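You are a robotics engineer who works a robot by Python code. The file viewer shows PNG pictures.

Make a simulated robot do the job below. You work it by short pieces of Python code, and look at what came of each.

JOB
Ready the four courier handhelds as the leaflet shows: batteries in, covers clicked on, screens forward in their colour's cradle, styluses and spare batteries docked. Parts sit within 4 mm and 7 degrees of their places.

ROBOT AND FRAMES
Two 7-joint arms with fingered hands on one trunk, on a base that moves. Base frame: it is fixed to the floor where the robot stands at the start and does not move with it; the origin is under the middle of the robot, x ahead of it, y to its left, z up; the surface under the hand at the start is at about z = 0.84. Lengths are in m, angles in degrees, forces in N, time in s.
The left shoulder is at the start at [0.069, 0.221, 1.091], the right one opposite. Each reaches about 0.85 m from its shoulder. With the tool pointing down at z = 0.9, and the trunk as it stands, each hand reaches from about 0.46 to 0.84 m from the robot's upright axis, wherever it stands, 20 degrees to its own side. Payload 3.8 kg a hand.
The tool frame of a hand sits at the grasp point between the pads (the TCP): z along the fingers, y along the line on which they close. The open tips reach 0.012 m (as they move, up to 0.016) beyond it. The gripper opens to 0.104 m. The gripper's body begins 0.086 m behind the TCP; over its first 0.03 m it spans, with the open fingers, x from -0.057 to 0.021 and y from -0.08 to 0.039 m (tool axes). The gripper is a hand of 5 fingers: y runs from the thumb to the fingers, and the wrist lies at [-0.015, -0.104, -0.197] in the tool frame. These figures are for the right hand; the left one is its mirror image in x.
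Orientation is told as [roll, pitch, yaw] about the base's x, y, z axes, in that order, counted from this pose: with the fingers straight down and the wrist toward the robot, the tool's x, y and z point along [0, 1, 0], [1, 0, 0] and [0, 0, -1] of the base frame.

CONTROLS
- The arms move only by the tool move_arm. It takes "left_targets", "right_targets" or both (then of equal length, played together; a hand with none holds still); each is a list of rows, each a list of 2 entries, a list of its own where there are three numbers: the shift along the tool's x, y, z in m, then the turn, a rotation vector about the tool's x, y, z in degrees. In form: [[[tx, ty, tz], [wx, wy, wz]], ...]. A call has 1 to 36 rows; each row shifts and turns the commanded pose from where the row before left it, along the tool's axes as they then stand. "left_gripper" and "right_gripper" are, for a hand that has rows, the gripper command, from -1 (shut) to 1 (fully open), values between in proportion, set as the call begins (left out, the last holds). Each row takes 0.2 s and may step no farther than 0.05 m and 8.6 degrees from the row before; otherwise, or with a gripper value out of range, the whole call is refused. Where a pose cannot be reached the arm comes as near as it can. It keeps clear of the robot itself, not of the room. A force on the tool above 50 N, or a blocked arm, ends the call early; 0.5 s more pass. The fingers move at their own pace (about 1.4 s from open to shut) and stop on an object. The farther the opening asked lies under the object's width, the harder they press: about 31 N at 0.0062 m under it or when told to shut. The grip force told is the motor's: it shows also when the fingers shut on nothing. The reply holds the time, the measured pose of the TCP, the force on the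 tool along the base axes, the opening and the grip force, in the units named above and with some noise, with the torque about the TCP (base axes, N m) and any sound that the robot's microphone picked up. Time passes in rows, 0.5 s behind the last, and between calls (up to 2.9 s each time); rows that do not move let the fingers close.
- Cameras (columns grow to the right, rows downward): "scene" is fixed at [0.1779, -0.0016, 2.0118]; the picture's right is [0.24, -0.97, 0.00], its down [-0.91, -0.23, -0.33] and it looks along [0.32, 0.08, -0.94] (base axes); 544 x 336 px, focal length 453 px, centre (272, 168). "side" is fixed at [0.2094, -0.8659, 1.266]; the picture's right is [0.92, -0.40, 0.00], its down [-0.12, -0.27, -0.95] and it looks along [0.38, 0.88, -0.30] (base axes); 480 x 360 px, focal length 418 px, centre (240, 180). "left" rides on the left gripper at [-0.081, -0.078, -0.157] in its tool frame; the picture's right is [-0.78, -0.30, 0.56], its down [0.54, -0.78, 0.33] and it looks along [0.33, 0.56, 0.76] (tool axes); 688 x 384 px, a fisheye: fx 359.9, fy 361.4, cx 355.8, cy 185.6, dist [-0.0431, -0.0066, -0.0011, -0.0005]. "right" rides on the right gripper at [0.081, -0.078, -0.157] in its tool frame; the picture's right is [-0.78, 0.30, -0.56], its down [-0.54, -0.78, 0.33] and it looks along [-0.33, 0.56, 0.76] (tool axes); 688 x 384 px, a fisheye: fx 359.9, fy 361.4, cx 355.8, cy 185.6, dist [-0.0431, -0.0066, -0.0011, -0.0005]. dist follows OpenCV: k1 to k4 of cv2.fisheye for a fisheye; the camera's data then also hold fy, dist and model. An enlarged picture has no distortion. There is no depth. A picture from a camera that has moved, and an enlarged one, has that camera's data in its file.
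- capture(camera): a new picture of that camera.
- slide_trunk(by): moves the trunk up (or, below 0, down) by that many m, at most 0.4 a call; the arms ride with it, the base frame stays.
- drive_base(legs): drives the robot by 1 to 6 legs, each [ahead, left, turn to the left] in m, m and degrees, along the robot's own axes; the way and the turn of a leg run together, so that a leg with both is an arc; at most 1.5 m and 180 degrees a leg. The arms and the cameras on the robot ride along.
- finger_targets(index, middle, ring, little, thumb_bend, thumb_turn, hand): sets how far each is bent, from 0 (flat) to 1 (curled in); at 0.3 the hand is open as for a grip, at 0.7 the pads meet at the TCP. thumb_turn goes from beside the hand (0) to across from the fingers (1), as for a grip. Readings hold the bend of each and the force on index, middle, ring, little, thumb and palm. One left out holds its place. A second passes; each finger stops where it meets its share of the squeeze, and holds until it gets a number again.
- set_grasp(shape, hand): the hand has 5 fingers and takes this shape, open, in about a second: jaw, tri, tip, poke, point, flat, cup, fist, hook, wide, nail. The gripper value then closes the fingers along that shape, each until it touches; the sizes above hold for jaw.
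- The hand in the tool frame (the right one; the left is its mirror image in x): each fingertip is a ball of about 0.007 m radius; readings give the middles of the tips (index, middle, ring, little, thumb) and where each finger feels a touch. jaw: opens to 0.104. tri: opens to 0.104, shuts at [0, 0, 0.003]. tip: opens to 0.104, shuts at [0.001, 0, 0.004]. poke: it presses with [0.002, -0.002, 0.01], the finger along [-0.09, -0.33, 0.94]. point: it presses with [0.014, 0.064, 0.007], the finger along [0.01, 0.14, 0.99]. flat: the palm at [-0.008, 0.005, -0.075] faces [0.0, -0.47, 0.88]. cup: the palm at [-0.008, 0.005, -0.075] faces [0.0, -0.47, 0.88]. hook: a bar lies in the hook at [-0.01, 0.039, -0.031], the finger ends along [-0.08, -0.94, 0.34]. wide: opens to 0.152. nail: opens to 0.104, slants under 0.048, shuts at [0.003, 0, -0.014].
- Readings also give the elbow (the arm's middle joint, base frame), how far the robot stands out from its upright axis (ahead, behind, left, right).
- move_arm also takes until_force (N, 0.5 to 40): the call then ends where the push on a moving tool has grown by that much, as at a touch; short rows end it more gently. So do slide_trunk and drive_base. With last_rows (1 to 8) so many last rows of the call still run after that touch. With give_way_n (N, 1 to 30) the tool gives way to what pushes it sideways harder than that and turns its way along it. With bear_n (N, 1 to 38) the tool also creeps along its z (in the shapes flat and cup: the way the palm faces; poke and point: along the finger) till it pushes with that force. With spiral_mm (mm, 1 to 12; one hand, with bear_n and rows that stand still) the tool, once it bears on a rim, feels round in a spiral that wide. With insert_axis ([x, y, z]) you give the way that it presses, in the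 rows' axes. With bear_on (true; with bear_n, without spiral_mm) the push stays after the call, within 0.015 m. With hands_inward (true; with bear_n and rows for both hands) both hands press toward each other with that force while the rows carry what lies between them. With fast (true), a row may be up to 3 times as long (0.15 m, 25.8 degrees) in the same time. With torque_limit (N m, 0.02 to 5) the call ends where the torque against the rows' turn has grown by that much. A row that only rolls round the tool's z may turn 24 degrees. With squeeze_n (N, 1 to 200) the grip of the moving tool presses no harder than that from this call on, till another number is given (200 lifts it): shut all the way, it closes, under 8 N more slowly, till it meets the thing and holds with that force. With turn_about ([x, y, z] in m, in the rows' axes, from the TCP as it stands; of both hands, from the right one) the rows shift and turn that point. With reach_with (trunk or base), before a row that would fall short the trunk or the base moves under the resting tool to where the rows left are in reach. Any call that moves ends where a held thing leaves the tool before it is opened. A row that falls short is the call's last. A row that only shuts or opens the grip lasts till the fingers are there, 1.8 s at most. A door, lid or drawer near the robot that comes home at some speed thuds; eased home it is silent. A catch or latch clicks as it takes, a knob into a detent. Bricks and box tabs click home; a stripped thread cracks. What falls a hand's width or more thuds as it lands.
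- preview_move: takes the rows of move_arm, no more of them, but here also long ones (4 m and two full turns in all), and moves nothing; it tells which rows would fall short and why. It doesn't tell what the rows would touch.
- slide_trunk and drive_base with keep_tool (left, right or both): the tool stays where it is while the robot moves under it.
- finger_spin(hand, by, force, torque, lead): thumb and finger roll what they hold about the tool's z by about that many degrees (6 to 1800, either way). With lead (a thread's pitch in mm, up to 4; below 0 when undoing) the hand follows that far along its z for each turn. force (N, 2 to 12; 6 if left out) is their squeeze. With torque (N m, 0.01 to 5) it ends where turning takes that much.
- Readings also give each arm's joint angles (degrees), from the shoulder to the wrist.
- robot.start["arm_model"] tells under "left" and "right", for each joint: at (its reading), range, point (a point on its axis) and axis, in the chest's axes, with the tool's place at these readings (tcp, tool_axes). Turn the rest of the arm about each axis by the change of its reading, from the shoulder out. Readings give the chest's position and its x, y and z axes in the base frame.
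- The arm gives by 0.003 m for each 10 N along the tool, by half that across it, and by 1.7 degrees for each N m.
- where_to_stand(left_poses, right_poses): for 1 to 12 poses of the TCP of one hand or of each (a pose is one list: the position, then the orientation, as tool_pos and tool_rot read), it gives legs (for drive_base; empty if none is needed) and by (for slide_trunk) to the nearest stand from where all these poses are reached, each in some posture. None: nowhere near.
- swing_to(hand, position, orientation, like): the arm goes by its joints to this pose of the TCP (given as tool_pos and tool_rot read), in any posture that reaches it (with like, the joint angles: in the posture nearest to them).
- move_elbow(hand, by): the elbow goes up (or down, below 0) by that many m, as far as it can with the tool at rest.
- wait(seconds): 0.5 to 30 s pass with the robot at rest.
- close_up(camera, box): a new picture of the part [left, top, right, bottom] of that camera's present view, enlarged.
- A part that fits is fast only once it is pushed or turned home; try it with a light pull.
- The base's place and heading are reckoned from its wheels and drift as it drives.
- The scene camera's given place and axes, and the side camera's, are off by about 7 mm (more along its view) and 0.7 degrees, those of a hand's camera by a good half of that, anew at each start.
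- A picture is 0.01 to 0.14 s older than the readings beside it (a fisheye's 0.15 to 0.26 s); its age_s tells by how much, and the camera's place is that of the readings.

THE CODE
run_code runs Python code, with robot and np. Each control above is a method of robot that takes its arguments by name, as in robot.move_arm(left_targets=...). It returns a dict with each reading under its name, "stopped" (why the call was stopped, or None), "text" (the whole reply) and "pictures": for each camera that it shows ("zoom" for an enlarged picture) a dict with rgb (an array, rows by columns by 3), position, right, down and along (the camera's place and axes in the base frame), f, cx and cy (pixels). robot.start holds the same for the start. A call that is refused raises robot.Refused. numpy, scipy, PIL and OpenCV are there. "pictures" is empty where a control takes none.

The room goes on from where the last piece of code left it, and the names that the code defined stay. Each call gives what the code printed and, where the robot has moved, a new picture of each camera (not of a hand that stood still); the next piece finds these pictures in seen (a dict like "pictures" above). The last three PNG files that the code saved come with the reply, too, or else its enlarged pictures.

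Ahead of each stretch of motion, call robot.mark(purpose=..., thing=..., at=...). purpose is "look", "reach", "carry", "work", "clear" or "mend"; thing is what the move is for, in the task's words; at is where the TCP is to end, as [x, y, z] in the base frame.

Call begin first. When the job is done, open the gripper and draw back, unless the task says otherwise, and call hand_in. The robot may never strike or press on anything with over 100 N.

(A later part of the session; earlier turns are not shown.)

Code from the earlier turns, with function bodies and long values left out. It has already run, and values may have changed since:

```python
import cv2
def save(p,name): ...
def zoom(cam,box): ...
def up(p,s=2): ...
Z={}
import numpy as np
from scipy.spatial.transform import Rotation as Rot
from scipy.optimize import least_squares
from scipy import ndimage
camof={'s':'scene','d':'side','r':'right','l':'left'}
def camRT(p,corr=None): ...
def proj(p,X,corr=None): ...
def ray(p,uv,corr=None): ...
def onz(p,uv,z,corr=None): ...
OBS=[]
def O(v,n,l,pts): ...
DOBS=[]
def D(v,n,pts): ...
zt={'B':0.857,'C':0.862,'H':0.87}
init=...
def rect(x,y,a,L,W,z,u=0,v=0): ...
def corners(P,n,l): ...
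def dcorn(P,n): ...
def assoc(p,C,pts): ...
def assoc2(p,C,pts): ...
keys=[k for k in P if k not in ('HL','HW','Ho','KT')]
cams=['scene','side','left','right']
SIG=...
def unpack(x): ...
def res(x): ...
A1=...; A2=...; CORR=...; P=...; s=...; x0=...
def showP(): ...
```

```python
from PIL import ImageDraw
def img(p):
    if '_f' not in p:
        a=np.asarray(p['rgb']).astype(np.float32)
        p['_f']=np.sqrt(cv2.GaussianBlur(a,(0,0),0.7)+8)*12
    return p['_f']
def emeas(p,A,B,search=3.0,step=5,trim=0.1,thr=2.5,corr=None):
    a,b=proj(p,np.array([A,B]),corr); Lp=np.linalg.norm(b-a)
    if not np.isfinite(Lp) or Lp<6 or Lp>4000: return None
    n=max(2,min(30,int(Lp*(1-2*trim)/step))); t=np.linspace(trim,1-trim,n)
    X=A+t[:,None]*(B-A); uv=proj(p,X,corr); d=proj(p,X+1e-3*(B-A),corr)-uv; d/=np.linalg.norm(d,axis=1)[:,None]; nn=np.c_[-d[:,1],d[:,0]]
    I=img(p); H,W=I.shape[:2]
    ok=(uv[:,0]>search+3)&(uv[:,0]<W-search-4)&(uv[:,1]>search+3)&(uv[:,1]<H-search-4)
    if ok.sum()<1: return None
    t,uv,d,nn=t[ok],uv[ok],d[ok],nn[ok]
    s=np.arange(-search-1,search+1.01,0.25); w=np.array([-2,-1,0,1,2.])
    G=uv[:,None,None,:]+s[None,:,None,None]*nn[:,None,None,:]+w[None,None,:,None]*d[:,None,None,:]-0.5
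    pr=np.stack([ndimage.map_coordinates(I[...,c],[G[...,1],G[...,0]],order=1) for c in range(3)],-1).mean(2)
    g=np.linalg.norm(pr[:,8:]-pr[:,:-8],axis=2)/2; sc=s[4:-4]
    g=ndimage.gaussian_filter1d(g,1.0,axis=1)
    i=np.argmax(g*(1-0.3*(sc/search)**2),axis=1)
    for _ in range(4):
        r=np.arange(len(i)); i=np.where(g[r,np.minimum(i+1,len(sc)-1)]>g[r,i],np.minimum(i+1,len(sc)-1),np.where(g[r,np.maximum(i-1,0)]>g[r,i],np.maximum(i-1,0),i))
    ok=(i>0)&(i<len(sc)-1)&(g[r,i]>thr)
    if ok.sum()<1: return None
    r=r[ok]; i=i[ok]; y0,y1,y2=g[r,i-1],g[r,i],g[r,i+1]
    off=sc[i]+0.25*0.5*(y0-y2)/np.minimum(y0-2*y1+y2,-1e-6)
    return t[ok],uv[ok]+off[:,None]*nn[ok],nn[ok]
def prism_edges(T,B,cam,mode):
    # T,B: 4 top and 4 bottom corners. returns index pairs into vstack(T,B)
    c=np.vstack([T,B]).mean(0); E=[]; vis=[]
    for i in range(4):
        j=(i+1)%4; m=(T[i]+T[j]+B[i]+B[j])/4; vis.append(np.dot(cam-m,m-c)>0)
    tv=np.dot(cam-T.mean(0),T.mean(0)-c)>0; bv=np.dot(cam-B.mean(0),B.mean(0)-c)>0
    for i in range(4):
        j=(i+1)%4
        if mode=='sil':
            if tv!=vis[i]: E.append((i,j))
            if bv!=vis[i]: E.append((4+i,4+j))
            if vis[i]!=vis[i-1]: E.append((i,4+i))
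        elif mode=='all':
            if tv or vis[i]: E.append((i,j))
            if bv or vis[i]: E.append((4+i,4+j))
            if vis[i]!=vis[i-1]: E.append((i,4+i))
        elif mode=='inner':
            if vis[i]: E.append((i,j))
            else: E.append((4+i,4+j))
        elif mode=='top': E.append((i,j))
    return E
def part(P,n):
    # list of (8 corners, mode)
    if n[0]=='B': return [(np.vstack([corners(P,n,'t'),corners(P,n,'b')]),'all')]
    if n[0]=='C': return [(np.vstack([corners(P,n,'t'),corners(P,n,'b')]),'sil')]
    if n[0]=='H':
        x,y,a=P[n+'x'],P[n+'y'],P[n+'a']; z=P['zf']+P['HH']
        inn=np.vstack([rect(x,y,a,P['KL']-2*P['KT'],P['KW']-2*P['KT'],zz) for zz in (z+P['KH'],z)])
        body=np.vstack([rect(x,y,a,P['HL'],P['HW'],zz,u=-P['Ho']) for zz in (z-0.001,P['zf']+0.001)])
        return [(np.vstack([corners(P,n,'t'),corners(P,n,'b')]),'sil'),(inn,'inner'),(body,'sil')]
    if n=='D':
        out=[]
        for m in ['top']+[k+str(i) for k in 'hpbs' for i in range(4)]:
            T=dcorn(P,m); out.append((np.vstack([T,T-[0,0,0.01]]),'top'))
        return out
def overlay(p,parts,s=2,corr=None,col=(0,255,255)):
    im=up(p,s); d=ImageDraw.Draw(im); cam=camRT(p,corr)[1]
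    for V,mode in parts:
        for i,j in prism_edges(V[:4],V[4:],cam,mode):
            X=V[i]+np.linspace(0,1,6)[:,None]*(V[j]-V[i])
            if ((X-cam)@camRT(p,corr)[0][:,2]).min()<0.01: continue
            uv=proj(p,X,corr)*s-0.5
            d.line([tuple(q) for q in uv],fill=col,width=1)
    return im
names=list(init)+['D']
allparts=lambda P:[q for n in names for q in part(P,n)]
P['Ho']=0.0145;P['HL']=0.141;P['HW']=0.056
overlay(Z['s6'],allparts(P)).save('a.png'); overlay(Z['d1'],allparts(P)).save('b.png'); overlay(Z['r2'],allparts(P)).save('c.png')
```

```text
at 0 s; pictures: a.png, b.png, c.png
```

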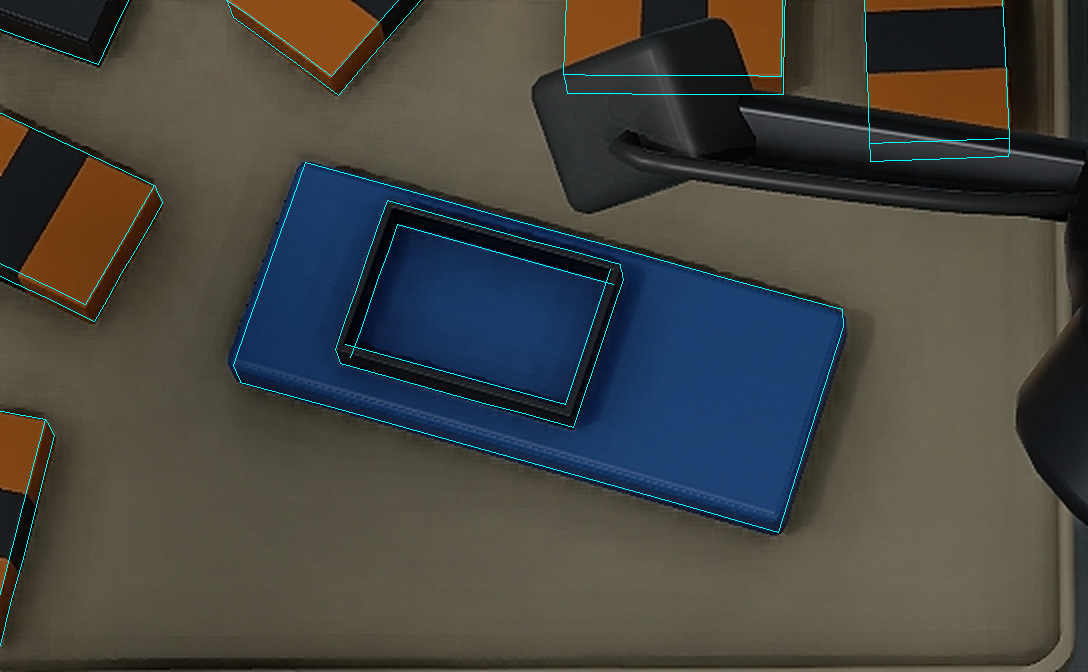

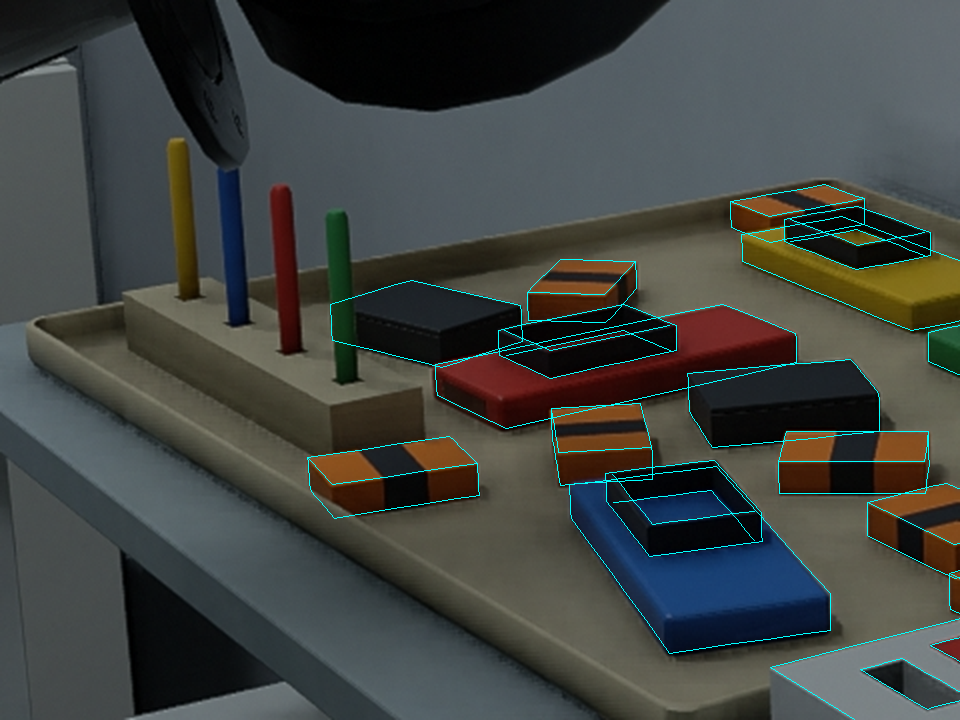

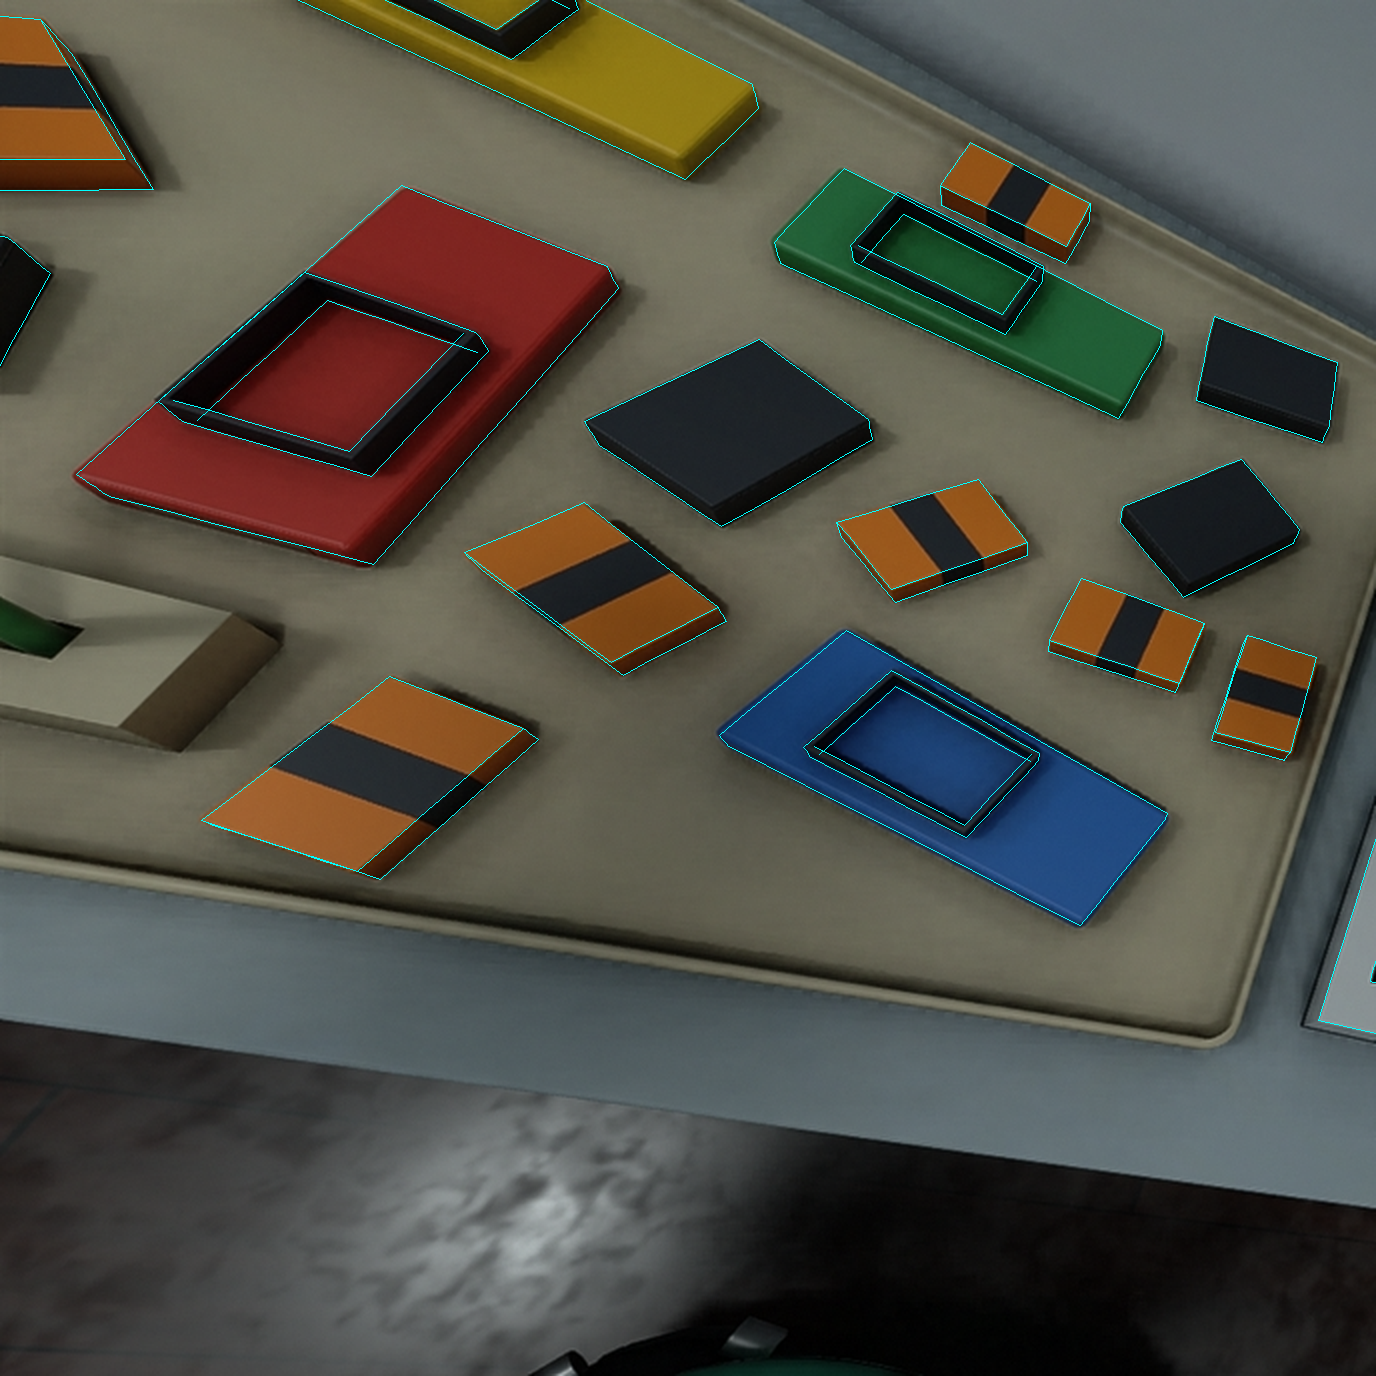

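```python
import time
VIEWS=[]
for k,p in Z.items():
    p['names']=list(names); p['grp']=None; VIEWS.append(p)
def occluders(P,nm):
    out=[]
    for n in nm:
        if n=='D': continue
        for V,mode in part(P,n):
            if mode!='inner': out.append((n,V))
    return out
def hidden(X,cam,V,eps=0.0012):
    # ray from X to cam hits the box V (shrunk by eps)?
    c=V.mean(0); ax=np.array([V[0]-V[1],V[0]-V[3],V[0]-V[4]]); h=np.linalg.norm(ax,axis=1)/2; ax=ax/(2*h[:,None]); h=h-eps
    o=(X-c)@ax.T; d=(cam-X)@ax.T; d=np.where(np.abs(d)<1e-9,1e-9,d)
    t1=(-h-o)/d; t2=(h-o)/d; lo=np.minimum(t1,t2).max(1); hi=np.maximum(t1,t2).min(1)
    return (lo<hi)&(hi>0)&(lo<1)
def collect(P,p,search,corr=None,nm=None):
    cam=camRT(p,corr)[1]; Rc=camRT(p,corr)[0]; M=[]; occ=occluders(P,p['names'])
    for n in (nm or p['names']):
        for pi,(V,mode) in enumerate(part(P,n)):
            if ((V-cam)@Rc[:,2]).min()<0.02: continue
            for i,j in prism_edges(V[:4],V[4:],cam,mode):
                m=emeas(p,V[i],V[j],search,corr=corr,trim=0.2 if mode=='inner' else 0.1)
                if m is None: continue
                t,uv,nn=m; X=V[i]+t[:,None]*(V[j]-V[i]); ok=np.ones(len(t),bool)
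                for on,OV in occ:
                    if on==n and (mode=='inner' or np.allclose(OV,V)): continue
                    ok&=~hidden(X,cam,OV,-0.001 if on!=n else 0.0012)
                if p.get('mask') is not None: ok&=p['mask'][uv[:,1].astype(int),uv[:,0].astype(int)]
                if ok.sum()<1: continue
                M.append((n,pi,i,j,t[ok],uv[ok],nn[ok]))
    return M
GN={}
def BA(views,keys,fitcams,search=3,iters=2,sig=0.35,verbose=True,prior={}):
    global P,CORR
    for it in range(iters):
        MS=[collect(P,p,search) for p in views]
        used=sorted({m[0] for M in MS for m in M}); 
        idx={}; k=0
        for n in used:
            for pi,_ in enumerate(part(P,n)): idx[n,pi]=k; k+=8
        data=[]
        for p,M in zip(views,MS):
            if not M: continue
            I=np.concatenate([np.full(len(m[4]),idx[m[0],m[1]]+m[2]) for m in M]); J=np.concatenate([np.full(len(m[4]),idx[m[0],m[1]]+m[3]) for m in M])
            data.append((p,I,J,np.concatenate([m[4] for m in M]),np.concatenate([m[5] for m in M]),np.concatenate([m[6] for m in M])))
        grps=sorted({p['grp'] for p in views if p.get('grp')}) if fitcams else []
        nk=len(keys); x0=np.r_[[P[k] for k in keys],np.concatenate([CORR[c] for c in fitcams]+[GN.get(g,np.zeros(6)) for g in grps]+[np.zeros(0)])]
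        def un(x):
            Q=dict(P); Q.update(zip(keys,x[:nk])); C=dict(CORR)
            for i,c in enumerate(fitcams): C[c]=x[nk+6*i:nk+6*i+6]
            G={g:x[nk+6*len(fitcams)+6*i:][:6] for i,g in enumerate(grps)}
            return Q,C,G
        def f(x):
            Q,C,G=un(x); V=np.vstack([v for n in used for v,_ in part(Q,n)]); r=[]
            for p,I,J,t,uv,nn in data:
                Cc=C if p.get('grp') not in G else {p['cam']:C[p['cam']]+G[p['grp']]}
                r.append(((proj(p,V[I]+t[:,None]*(V[J]-V[I]),Cc)-uv)*nn).sum(1)/(sig*p.get('sig',1)))
            pr=[C[c]/SIG[c] for c in fitcams]+[G[g]/np.r_[[0.00025]*3,[np.radians(0.06)]*3] for g in grps]+[(x[:nk]-x0[:nk])/0.02]+[np.array([(Q[k]-v[0])/v[1] for k,v in prior.items()])]
            return np.concatenate(r),np.concatenate(pr)
        x=x0.copy(); r0,p0=f(x); Jm=np.zeros((len(r0)+len(p0),len(x)))
        for i in range(len(x)):
            xx=x.copy(); xx[i]+=1e-5; a,b=f(xx); Jm[:,i]=np.r_[a-r0,b-p0]/1e-5
        for k in range(12):
            a,b=f(x); w=np.r_[0.4/np.sqrt(1+(a/1.5)**2),np.ones(len(b))]
            Jw=Jm*w[:,None]; dx=-np.linalg.solve(Jw.T@Jw,Jw.T@(np.r_[a,b]*w)); x+=dx
        P,CORR,G=un(x); GN.update(G)
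        cov=np.linalg.inv(Jw.T@Jw)
        if verbose: print('it',it,'n',len(a),'median px',np.median(np.abs(a))*sig,'inl',np.mean(np.abs(a)<2))
    return dict(zip(keys,np.sqrt(np.diag(cov))[:nk]))
t0=time.time()
sd=BA(VIEWS,list(P),cams,search=3,iters=3); showP(); print(time.time()-t0)
def tri(*obs):
    A=np.zeros((3,3)); b=np.zeros(3); L=[]
    for p,uv in obs:
        t,d=ray(p,uv); d=d[0]; M=np.eye(3)-np.outer(d,d); A+=M; b+=M@t; L.append((M,t))
    X=np.linalg.solve(A,b); return X,max(np.linalg.norm(M@(X-t)) for M,t in L)
h=lambda *a:np.array(a)/2
print('green top',tri((Z['s4'],h(526,385)),(Z['l1'],h(638,581)),(Z['d1'],h(336,210))))
print('red top',tri((Z['s4'],h(344,386)),(Z['l1'],h(467,746)),(Z['d1'],h(281,185))))
print('blue top',tri((Z['s4'],h(163,387)),(Z['l1'],h(308,905))))
print('yellow top',tri((Z['l1'],h(155,1055)),(Z['d1'],h(177,139))))
print('green hole',tri((Z['s4'],h(588,458)),(Z['l1'],h(754,658)),(Z['d1'],h(346,380))))
print('red hole',tri((Z['s4'],h(417,460)),(Z['l1'],h(602,802)),(Z['d1'],h(290,350))))
print('blue hole',tri((Z['s4'],h(246,461)),(Z['l1'],h(456,940)),(Z['d1'],h(237,323))))
print('yellow hole',tri((Z['l1'],h(316,1073)),(Z['d1'],h(189,297))))
print('block',tri((Z['s4'],h(678,394)),(Z['l1'],h(775,531)),(Z['d1'],h(421,388))),tri((Z['s4'],h(669,523)),(Z['l1'],h(891,644)),(Z['d1'],h(329,404))))
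S0=dict(robot.start['pictures']['scene'],cam='scene'); D0=dict(robot.start['pictures']['side'],cam='side'); R0=dict(robot.start['pictures']['right'],cam='right')
print('leaflet TL',tri((S0,(335.5,37.5)),(D0,(329.5,118.5)),(R0,(422,38))),'BL',tri((Z['r1'],h(640,296)),(Z['l2'],h(1112,187))),'TR',tri((S0,(513,37.5)),(R0,(571,161))))
print('tray FL',tri((Z['s1'],h(118,106)),(Z['r3'],h(246,657)),(Z['d1'],h(828,180))),'FR',tri((Z['r3'],h(1263,1188)),(Z['l2'],h(376,357))))
```

```text
it 0 n 8044 median px 0.16790707905317634 inl 0.8958229736449528
it 1 n 8214 median px 0.17064640111599325 inl 0.8972485999513027
it 2 n 8210 median px 0.17181290258496845 inl 0.8968331303288672
B1 719.8 644.2 14.1
B2 800.7 370.5 106.18
B3 585.5 551.7 59.22
B4 616.5 278.3 156.06
B5 622.6 193.5 103.64
B6 631.1 126.8 16.75
B7 533.0 338.5 77.81
B8 450.4 331.7 3.05
C1 507.7 523.1 120.02
C2 613.7 354.8 173.45
C3 698.9 197.8 158.9
C4 800.9 226.6 113.86
HY 712.9 540.0 103.08
HG 735.1 356.2 102.52
HR 554.0 429.5 195.29
HB 529.5 217.3 87.38
{'zf': 848.43, 'BL': 55.67, 'BW': 35.77, 'BH': 13.11, 'CL': 68.35, 'CW': 48.41, 'CH': 16.92, 'KL': 60.97, 'KW': 41.01, 'KH': 10.75, 'HH': 15.94, 'HL': 143.43, 'HW': 56.68, 'Ho': 13.96, 'KT': 1.73, 'Dx': 598.94, 'Dy': -131.66, 'Da': 204.47, 'Dz': 884.11, 'DL': 130.06, 'DW': 355.97, 'pitch': 85.98, 'hu': 30.06, 'hv': -0.07, 'hl': 17.01, 'hw': 59.11, 'pu': -3.79, 'pv': -0.12, 'pl': 23.96, 'pw': 72.0, 'bu': -35.91, 'bv': 12.97, 'bl': 15.12, 'bw': 37.15, 'su': -35.96, 'sv': -25.98, 'sl': 10.23} 11.715113573506876
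scene [-1.4257 -0.8115 -8.4646] [-0.2899  0.1312  0.0085]
side [-0.1998 -4.6854 -1.2989] [ 0.191   0.2219 -0.0141]
left [ 3.9585 -1.0236  6.9705] [-0.0515  0.0209  0.2606]
right [-0.571  -0.1347 -5.223 ] [ 0.2938  0.0028 -0.2056]
17.960989475250244
green top (array([0.4485, 0.4007, 0.9433]), np.float64(0.00025110742577300066))
red top (array([0.4363, 0.4494, 0.9432]), np.float64(0.00044441801426440105))
blue top (array([0.4239, 0.4983, 0.9418]), np.float64(5.011032640162569e-05))
yellow top (array([0.4112, 0.5454, 0.9435]), np.float64(0.00032467231045334475))
green hole (array([0.4486, 0.401 , 0.8743]), np.float64(0.0004208677611310444))
red hole (array([0.436 , 0.4492, 0.8747]), np.float64(0.00034148031813514867))
blue hole (array([0.4236, 0.4978, 0.8744]), np.float64(0.0005712291175278743))
yellow hole (array([0.4115, 0.5468, 0.8739]), np.float64(9.150157874692756e-05))
block (array([0.474 , 0.3822, 0.8732]), np.float64(0.00038852000918049556)) (array([0.4356, 0.3719, 0.8744]), np.float64(0.00023778859073376175))
leaflet TL (array([0.837 , 0.0066, 1.1087]), np.float64(0.0005511696784946591)) BL (array([ 0.692 , -0.0306,  0.849 ]), np.float64(5.2826490336135124e-05)) TR (array([ 0.9396, -0.4005,  1.1089]), np.float64(0.0009095890789189164))
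tray FL (array([0.7452, 0.6758, 0.8627]), np.float64(0.0038454572668355017)) FR (array([0.8749, 0.1586, 0.8666]), np.float64(0.0018340631982746453))
at 0 s; pictures: none, as the robot has not moved
```

```python
RB=np.array([[0,1,0],[1,0,0],[0,0,-1.]]).T
def Rrpy(rpy): return Rot.from_euler('xyz',rpy,degrees=True).as_matrix()@RB
def rpy(R): return Rot.from_matrix(R@RB.T).as_euler('xyz',degrees=True)
def Rz(a): return Rot.from_euler('z',a,degrees=True).as_matrix()
def Rax(ax,a): ax=np.array(ax,float); return Rot.from_rotvec(ax/np.linalg.norm(ax)*np.radians(a)).as_matrix()
def dirv(a): return np.array([np.cos(np.radians(a)),np.sin(np.radians(a)),0])
def Rtool(yaw,lean=0,toward=0):
    # hand leans by 'lean' toward the compass direction 'toward'
    return Rax(np.cross([0,0,1],dirv(toward)),lean)@Rrpy([0,0,yaw])
def pose(p,R): return [float(v) for v in np.r_[p,rpy(R)]]
def ws(**k):
    r=robot.where_to_stand(**{a+'_poses':[pose(*q) for q in b] for a,b in k.items()}); return r['text']
z=0.86
for nm,hand,p,R in [('B2 L','left',(0.801,0.370,z),Rtool(-74)),('B2 R','right',(0.801,0.370,z),Rtool(106)),('B1 L','left',(0.72,0.644,z),Rtool(14)),('HY L','left',(0.713,0.54,z),Rtool(13)),('HG L','left',(0.735,0.356,z),Rtool(12)),('C4 L','left',(0.80,0.227,z),Rtool(24)),('C4 R','right',(0.80,0.227,z),Rtool(24)),('C3 R','right',(0.70,0.198,z),Rtool(69)),('B6 R','right',(0.631,0.127,z),Rtool(17)),
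  ('sty L','left',(0.411,0.546,0.93),Rtool(14)),('sty dock L','left',(0.595,-0.29,0.93),Rtool(-30)),
  ('dock R','right',(0.655,-0.25,0.98),Rtool(101.7,45,11.7)),('dock R0','right',(0.602,0.0,0.98),Rtool(101.7,45,11.7)),('dock L0','left',(0.602,0.0,0.98),Rtool(-78.3,45,11.7)),('dock L3','left',(0.655,-0.25,0.98),Rtool(-78.3,45,11.7)),
  ('HB pick L','left',(0.53,0.26,z),Rtool(-2.6,45,87.4)),('HB pick R','right',(0.53,0.26,z),Rtool(-2.6,45,87.4)),('HY pick L','left',(0.705,0.58,z),Rtool(13,45,103)),('HR pick L','left',(0.52,0.42,z),Rtool(-74.7,45,195)),('HR pick R','right',(0.52,0.42,z),Rtool(105.3,45,195))]:
    print(nm,ws(**{hand:[(p,R)]}))
up(zoom('scene',[84,58,134,89])).save('a.png')
up(zoom('side',[195,148,235,178])).save('b.png')
```

```text
B2 L legs: [[0.075, 0.225, 0.0], [0.0, 0.0, -30.0]]
by: -0.1
B2 R legs: [[0.075, 0.225, 0.0], [0.0, 0.0, 60.0]]
by: -0.1
B1 L legs: [[0.075, 0.225, 0.0]]
by: -0.1
HY L legs: [[0.075, 0.075, 0.0]]
by: -0.1
HG L legs: [[0.075, 0.075, 0.0]]
by: 0.0
C4 L legs: [[0.075, 0.0, 0.0], [0.0, 0.0, -15.0]]
by: 0.0
C4 R legs: [[0.075, 0.075, 0.0], [0.0, 0.0, 30.0]]
by: -0.1
C3 R legs: [[0.075, 0.075, 0.0], [0.0, 0.0, 15.0]]
by: -0.1
B6 R legs: [[0.075, 0.0, 0.0]]
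by: 0.0
sty L legs: []
by: 0.0
sty dock L legs: [[0.075, -0.15, 0.0]]
by: 0.0
dock R legs: [[0.15, -0.15, 0.0], [0.0, 0.0, 30.0]]
by: -0.1
dock R0 legs: [[0.075, 0.075, 0.0], [0.0, 0.0, 30.0]]
by: -0.1
dock L0 legs: [[0.15, -0.15, 0.0]]
by: -0.1
dock L3 legs: [[0.15, -0.15, 0.0], [0.0, 0.0, -30.0]]
by: 0.0
HB pick L legs: []
by: 0.0
HB pick R legs: [[0.075, 0.225, 0.0]]
by: 0.0
HY pick L legs: [[0.075, 0.15, 0.0]]
by: -0.1
HR pick L legs: []
by: 0.0
HR pick R legs: [[0.075, 0.075, 0.0]]
by: -0.1
at 0 s; pictures: scene, side, a.png, b.png
```

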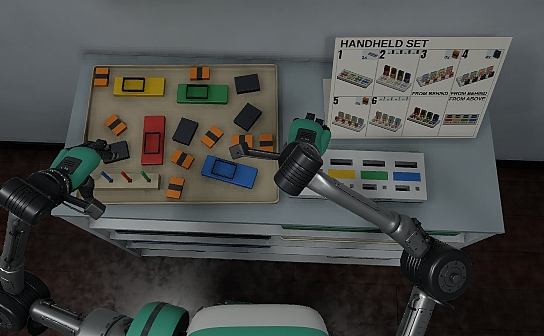

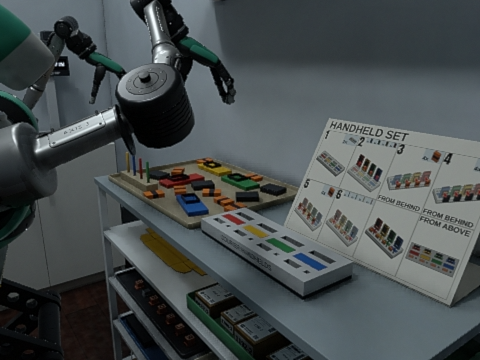

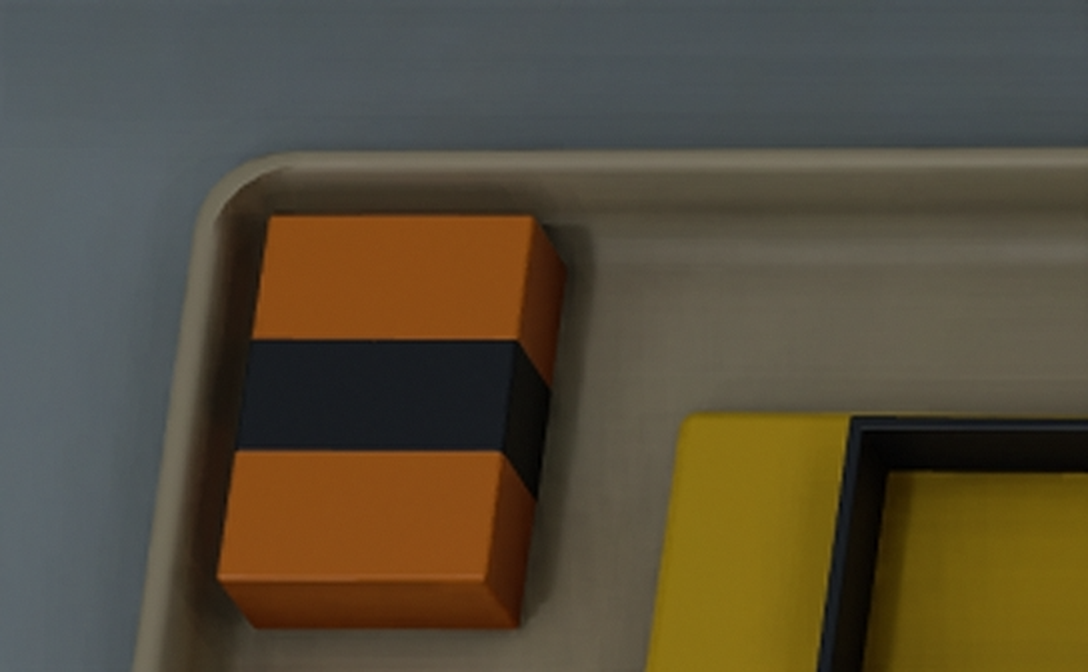

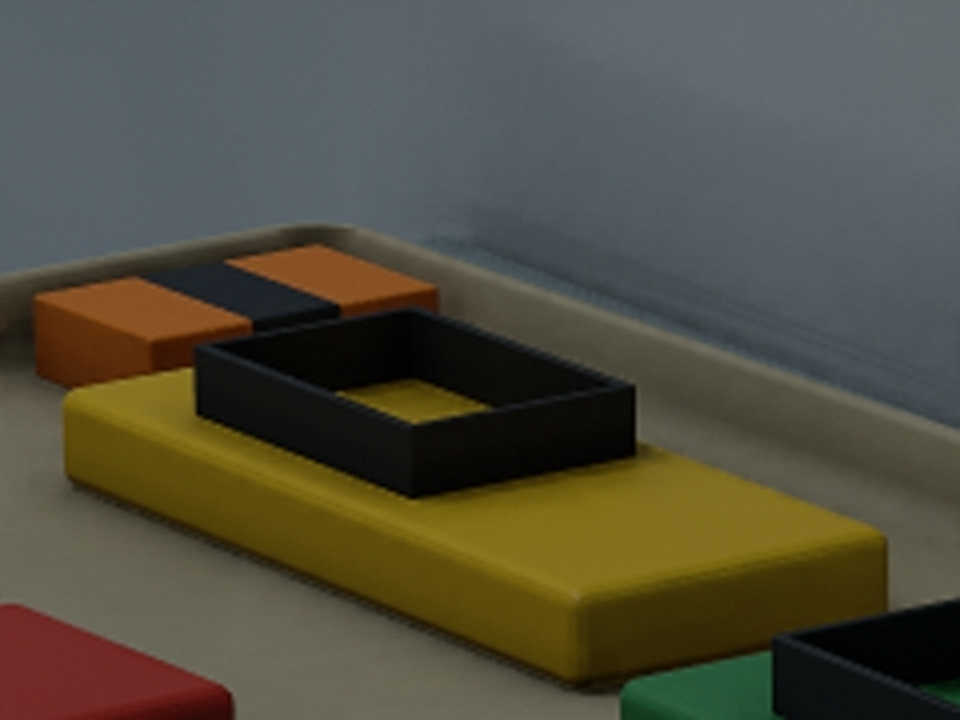

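```python
AM=robot.start['arm_model']
def rotm(a,th):
    K=np.array([[0,-a[2],a[1]],[a[2],0,-a[0]],[-a[1],a[0],0]]); return np.eye(3)+np.sin(th)*K+(1-np.cos(th))*K@K
ARM={}
for hnd in ('left','right'):
    m=AM[hnd]; ax=np.array(m['axis']); ax/=np.linalg.norm(ax,axis=1)[:,None]
    U,S,Vt=np.linalg.svd(np.array(m['tool_axes']).T)
    ARM[hnd]=dict(at=np.array(m['at']),rng=np.array(m['range']),pt=np.array(m['point']),ax=ax,tcp=np.array(m['tcp']),R=U@Vt)
def fk(hnd,q):
    m=ARM[hnd]; R=np.eye(3); t=np.zeros(3); pts=[]; axs=[]
    for i in range(7):
        pts.append(R@m['pt'][i]+t); axs.append(R@m['ax'][i])
        Ri=rotm(m['ax'][i],np.radians(q[i]-m['at'][i])); t=t+R@(m['pt'][i]-Ri@m['pt'][i]); R=R@Ri
    return R@m['tcp']+t,R@m['R'],np.array(pts),np.array(axs)
def chest(r): return np.array(r['chest position']),np.array(r['chest axes']).T
def ik(hnd,p,R,ch,q0,n=60,center=0.0):
    cp,cR=ch; pc=cR.T@(np.array(p)-cp); Rc=cR.T@R; q=np.array(q0,float); rng=ARM[hnd]['rng']; mid=rng.mean(1); half=(rng[:,1]-rng[:,0])/2
    for it in range(n):
        t,Rt,pts,axs=fk(hnd,q); e=np.r_[pc-t,0.3*Rot.from_matrix(Rc@Rt.T).as_rotvec()]
        J=np.vstack([np.cross(axs,t-pts).T,0.3*axs.T])
        act=np.ones(7)
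        for _ in range(2):
            Ja=J*act; Ji=Ja.T@np.linalg.inv(Ja@Ja.T+1e-4*np.eye(6)); dq=Ji@e
            if center: 
                g=-((q-mid)/half)**5*center*act; dq+=g-Ji@(Ja@g)
            bad=((q<=rng[:,0]+1)&(dq<0))|((q>=rng[:,1]-1)&(dq>0))
            if not bad.any(): break
            act=act*(~bad)
        dq=np.degrees(dq); mx=np.abs(dq).max(); dq*=min(1,20/max(mx,1e-9)); q=np.clip(q+dq,rng[:,0]+1,rng[:,1]-1)
        if np.linalg.norm(e)<2e-4 and (not center or mx<0.3): break
    return q,np.linalg.norm(e)
cp,cR=chest(robot.start)
for hnd in ('left','right'):
    t,R,pts,axs=fk(hnd,robot.start[hnd+'_joint angles']); print(cR@t+cp,rpy(cR@R)); print((pts-t)@R)
TA=14.1
uv_=lambda X:(np.atleast_2d(X)@Rz(TA))
print('table front',uv_(onz(S0,[(100,218),(300,226),(500,233)],0.845)))
print('table back',uv_(onz(S0,[(100,53),(200,57),(320,62)],0.845)))
print('table right/left',uv_(onz(S0,[(503,228),(490,140),(62,190),(82,55)],0.845)))
print('rim far',uv_(onz(Z['s1'],h((300,97),(300,107),(900,95),(900,105)),0.864)))
print('rim left',uv_(onz(Z['s1'],h((88,250),(100,250)),0.864)))
print('rim right',uv_(onz(Z['s3'],h((1020,380),(1031,380)),0.864)),'rim front',uv_(onz(Z['s4'],h((800,654),(800,668)),0.864)))
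for n in init: print(n,uv_([P[n+'x'],P[n+'y'],0])[0,:2],round(np.degrees(P[n+'a'])-TA,1))
print('dock',uv_(dcorn(P,'top')))
L0=dict(robot.start['pictures']['left'],cam='left')
up(zoom('left',[560,230,688,384]),1).save('a.png'); up(zoom('right',[20,300,200,384]),1).save('b.png');  up(zoom('side',[0,180,240,360]),2).save('c.png')
```

```text
[0.3643 0.4022 1.1291] [-0.074   0.1339 -0.0542]
[[-0.2509 -0.2953  0.0399]
 [-0.1818 -0.2954  0.0398]
 [-0.096  -0.2921  0.057 ]
 [ 0.1084 -0.2677  0.073 ]
 [ 0.097  -0.2092 -0.0183]
 [ 0.015  -0.1045 -0.1973]
 [ 0.0151 -0.0713 -0.1533]]
[0.5077 0.0272 1.1612] [ 0.0086 -0.0081  0.0083]
[[-0.1797 -0.4391  0.0709]
 [-0.2487 -0.4391  0.0708]
 [-0.2692 -0.3579  0.0453]
 [-0.2911 -0.1663 -0.0288]
 [-0.2081 -0.1279 -0.0882]
 [-0.0149 -0.1045 -0.1972]
 [-0.0149 -0.0714 -0.1533]]
table front [[ 0.4386  0.408   0.845 ]
 [ 0.4163 -0.12    0.845 ]
 [ 0.3969 -0.6434  0.845 ]]
table back [[ 0.9447  0.4699  0.845 ]
 [ 0.9306  0.1685  0.845 ]
 [ 0.9131 -0.1909  0.845 ]]
table right/left [[ 0.4102 -0.6535  0.845 ]
 [ 0.6603 -0.6593  0.845 ]
 [ 0.5158  0.5198  0.845 ]
 [ 0.9378  0.523   0.845 ]]
rim far [[0.8915 0.423  0.864 ]
 [0.8884 0.4226 0.864 ]
 [0.892  0.2609 0.864 ]
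 [0.8889 0.2607 0.864 ]]
rim left [[0.8446 0.4742 0.864 ]
 [0.8446 0.471  0.864 ]]
rim right [[ 0.6475 -0.0593  0.864 ]
 [ 0.6475 -0.0626  0.864 ]] rim front [[0.4767 0.216  0.864 ]
 [0.4725 0.2157 0.864 ]]
B1 [0.8551 0.4494] -0.0
B2 [0.8669 0.1643] 92.1
B3 [0.7022 0.3924] 45.1
B4 [0.6658 0.1197] 142.0
B5 [0.651  0.0359] 89.5
B6 [ 0.643  -0.0307] 2.7
B7 [0.5994 0.1985] 63.7
B8 [0.5177 0.212 ] -11.0
C1 [0.6199 0.3837] 105.9
C2 [0.6816 0.1946] 159.3
C3 [0.7261 0.0215] 144.8
C4 [0.832  0.0246] 99.8
HY [0.823  0.3501] 89.0
HG [0.7997 0.1664] 88.4
HR [0.642  0.2816] 181.2
HB [0.5665 0.0818] 73.3
dock [[ 0.6212 -0.0985  0.8841]
 [ 0.4913 -0.0931  0.8841]
 [ 0.4764 -0.4487  0.8841]
 [ 0.6064 -0.4541  0.8841]]
at 0 s; pictures: a.png, b.png, c.png
```

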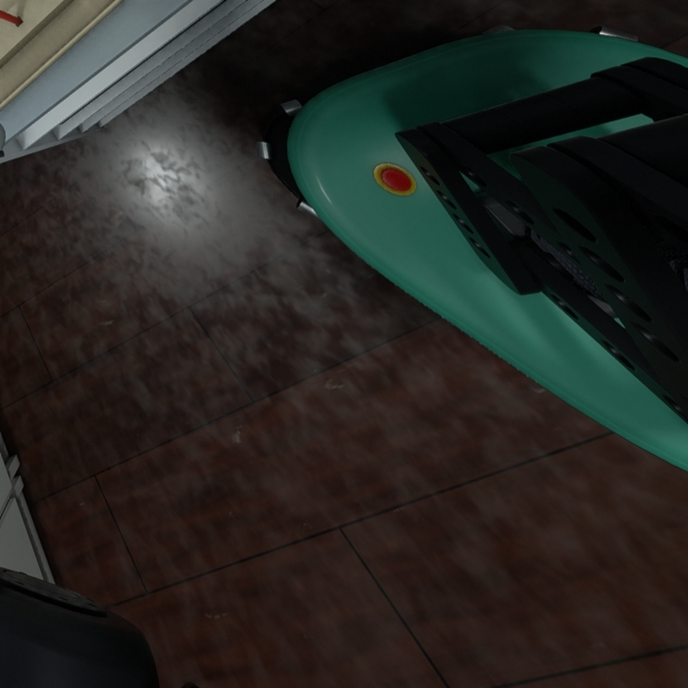

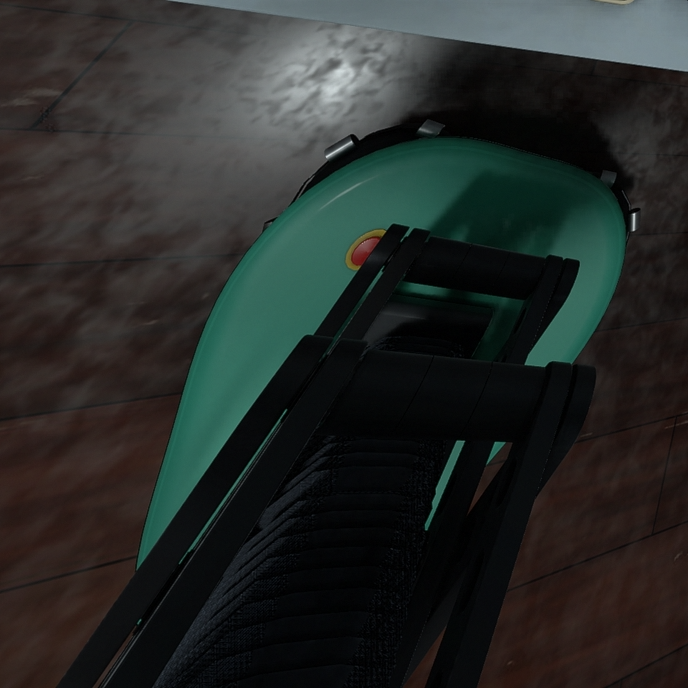

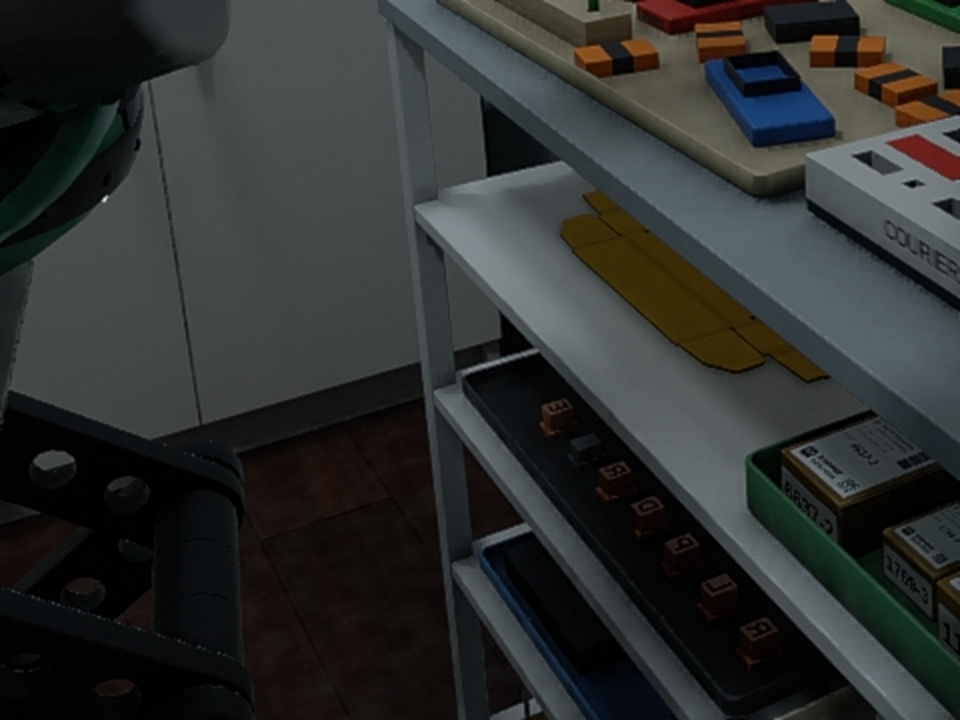

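```python
zl=dict(zoom('left',[560,230,688,384]),cam='left'); zr=dict(zoom('right',[20,300,200,384]),cam='right')
print(tri((zl,(291,106)),(zr,(431,128))),tri((zl,(264,150)),(zr,(340,147))),tri((zl,(394,178)),(zr,(367,250))),tri((zl,(615,33)),(zr,(634,219))))
for zz in (0.1,0.15,0.2): print(zz,onz(zr,[(431,120),(520,140),(610,172),(330,147),(640,215),(265,228)],zz)[:,:2].round(3).tolist())
def chest_at(stand,ch0=chest(robot.start)):
    R=Rz(stand[2]); return R@ch0[0]+[stand[0],stand[1],0],R@ch0[1]
rs=np.random.RandomState(0)
def ikall(hnd,p,R,ch,n=14,seeds=None):
    out=[]; rng=ARM[hnd]['rng']
    for k in range(n):
        q0=np.array(robot.start[hnd+'_joint angles']) if k==0 else rs.uniform(rng[:,0]*0.8,rng[:,1]*0.8)
        q,e=ik(hnd,p,R,ch,q0,center=0.15)
        q,e=ik(hnd,p,R,ch,q,n=10)
        if e<1e-3:
            mg=np.minimum(q-rng[:,0],rng[:,1]-q).min(); el=ch[1]@fk(hnd,q)[2][3]+ch[0]
            if not any(np.abs(q-o[1]).max()<25 for o in out): out.append((mg,q,el))
    return sorted(out,key=lambda o:-o[0])
def show(nm,hnd,p,R,ch,n=14):
    o=ikall(hnd,p,R,ch,n); w=np.array(p)+R@[0.015 if hnd=='left' else -0.015,-0.1045,-0.1973]; sh=ch[1]@ARM[hnd]['pt'][1]+ch[0]
    print(nm,hnd,'d %.3f'%np.linalg.norm(w-sh),' | '.join('%d %s el z%.2f'%(a,np.round(b).astype(int).tolist(),c[2]) for a,b,c in o[:3]))
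ch=chest_at((0.05,0.15,11.7))
for nm,hand,p,R in [('B2 L','left',(0.801,0.370,z),Rtool(-74)),('B2 L','left',(0.801,0.370,z),Rtool(16)),('B1 L','left',(0.72,0.644,z),Rtool(14)),('HY L','left',(0.713,0.54,z),Rtool(13)),('HG L','left',(0.735,0.356,z),Rtool(12)),('C4 L','left',(0.80,0.227,z),Rtool(24)),('C4 R','right',(0.80,0.227,z),Rtool(24)),('C3 R','right',(0.70,0.198,z),Rtool(69)),('B6 R','right',(0.631,0.127,z),Rtool(17))]: show(nm,hand,p,R,ch,6)
```

```text
(array([0.219 , 0.1779, 0.1661]), np.float64(0.00027209539628346506)) (array([0.162 , 0.2775, 0.1655]), np.float64(0.0009612947690787531)) (array([0.0852, 0.1397, 0.2772]), np.float64(0.0004641684353182179)) (array([ 0.1704, -0.2632,  0.1943]), np.float64(0.00028511833387102697))
0.1 [[0.218, 0.191], [0.227, 0.021], [0.217, -0.192], [0.145, 0.3], [0.158, -0.304], [0.031, 0.295]]
0.15 [[0.227, 0.187], [0.235, 0.025], [0.226, -0.179], [0.156, 0.293], [0.169, -0.287], [0.047, 0.287]]
0.2 [[0.236, 0.184], [0.243, 0.029], [0.234, -0.167], [0.168, 0.285], [0.18, -0.27], [0.063, 0.28]]
B2 L left d 0.721 
B2 L left d 0.625 
B1 L left d 0.600 40 [79, 26, -30, 42, 38, -66, 1] el z1.01 | 18 [85, -4, 52, 42, -34, -66, -29] el z1.02
HY L left d 0.557 43 [74, 29, -42, 64, 39, -71, 21] el z0.99 | 29 [64, 6, -2, 64, 6, -80, 0] el z0.94 | 1 [-64, 146, 58, 64, 89, -42, 37] el z1.14
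HG L left d 0.559 1 [64, -17, -1, 63, 163, 79, -171] el z0.94
C4 L left d 0.653 
C4 R right d 0.593 29 [81, 7, -45, 46, 36, -67, 14] el z1.01 | 17 [100, 14, -92, 46, -105, 52, -154] el z1.08
C3 R right d 0.536 38 [70, 23, -41, 72, 66, -77, -27] el z0.96
B6 R right d 0.398 32 [95, 52, -88, 112, -127, 68, -119] el z1.07 | 17 [42, 16, -20, 112, 16, -98, 21] el z0.86 | 1 [36, -22, 3, 112, 162, 97, 165] el z0.85
at 0 s; pictures: 052_zoom.png, 053_zoom.png
```

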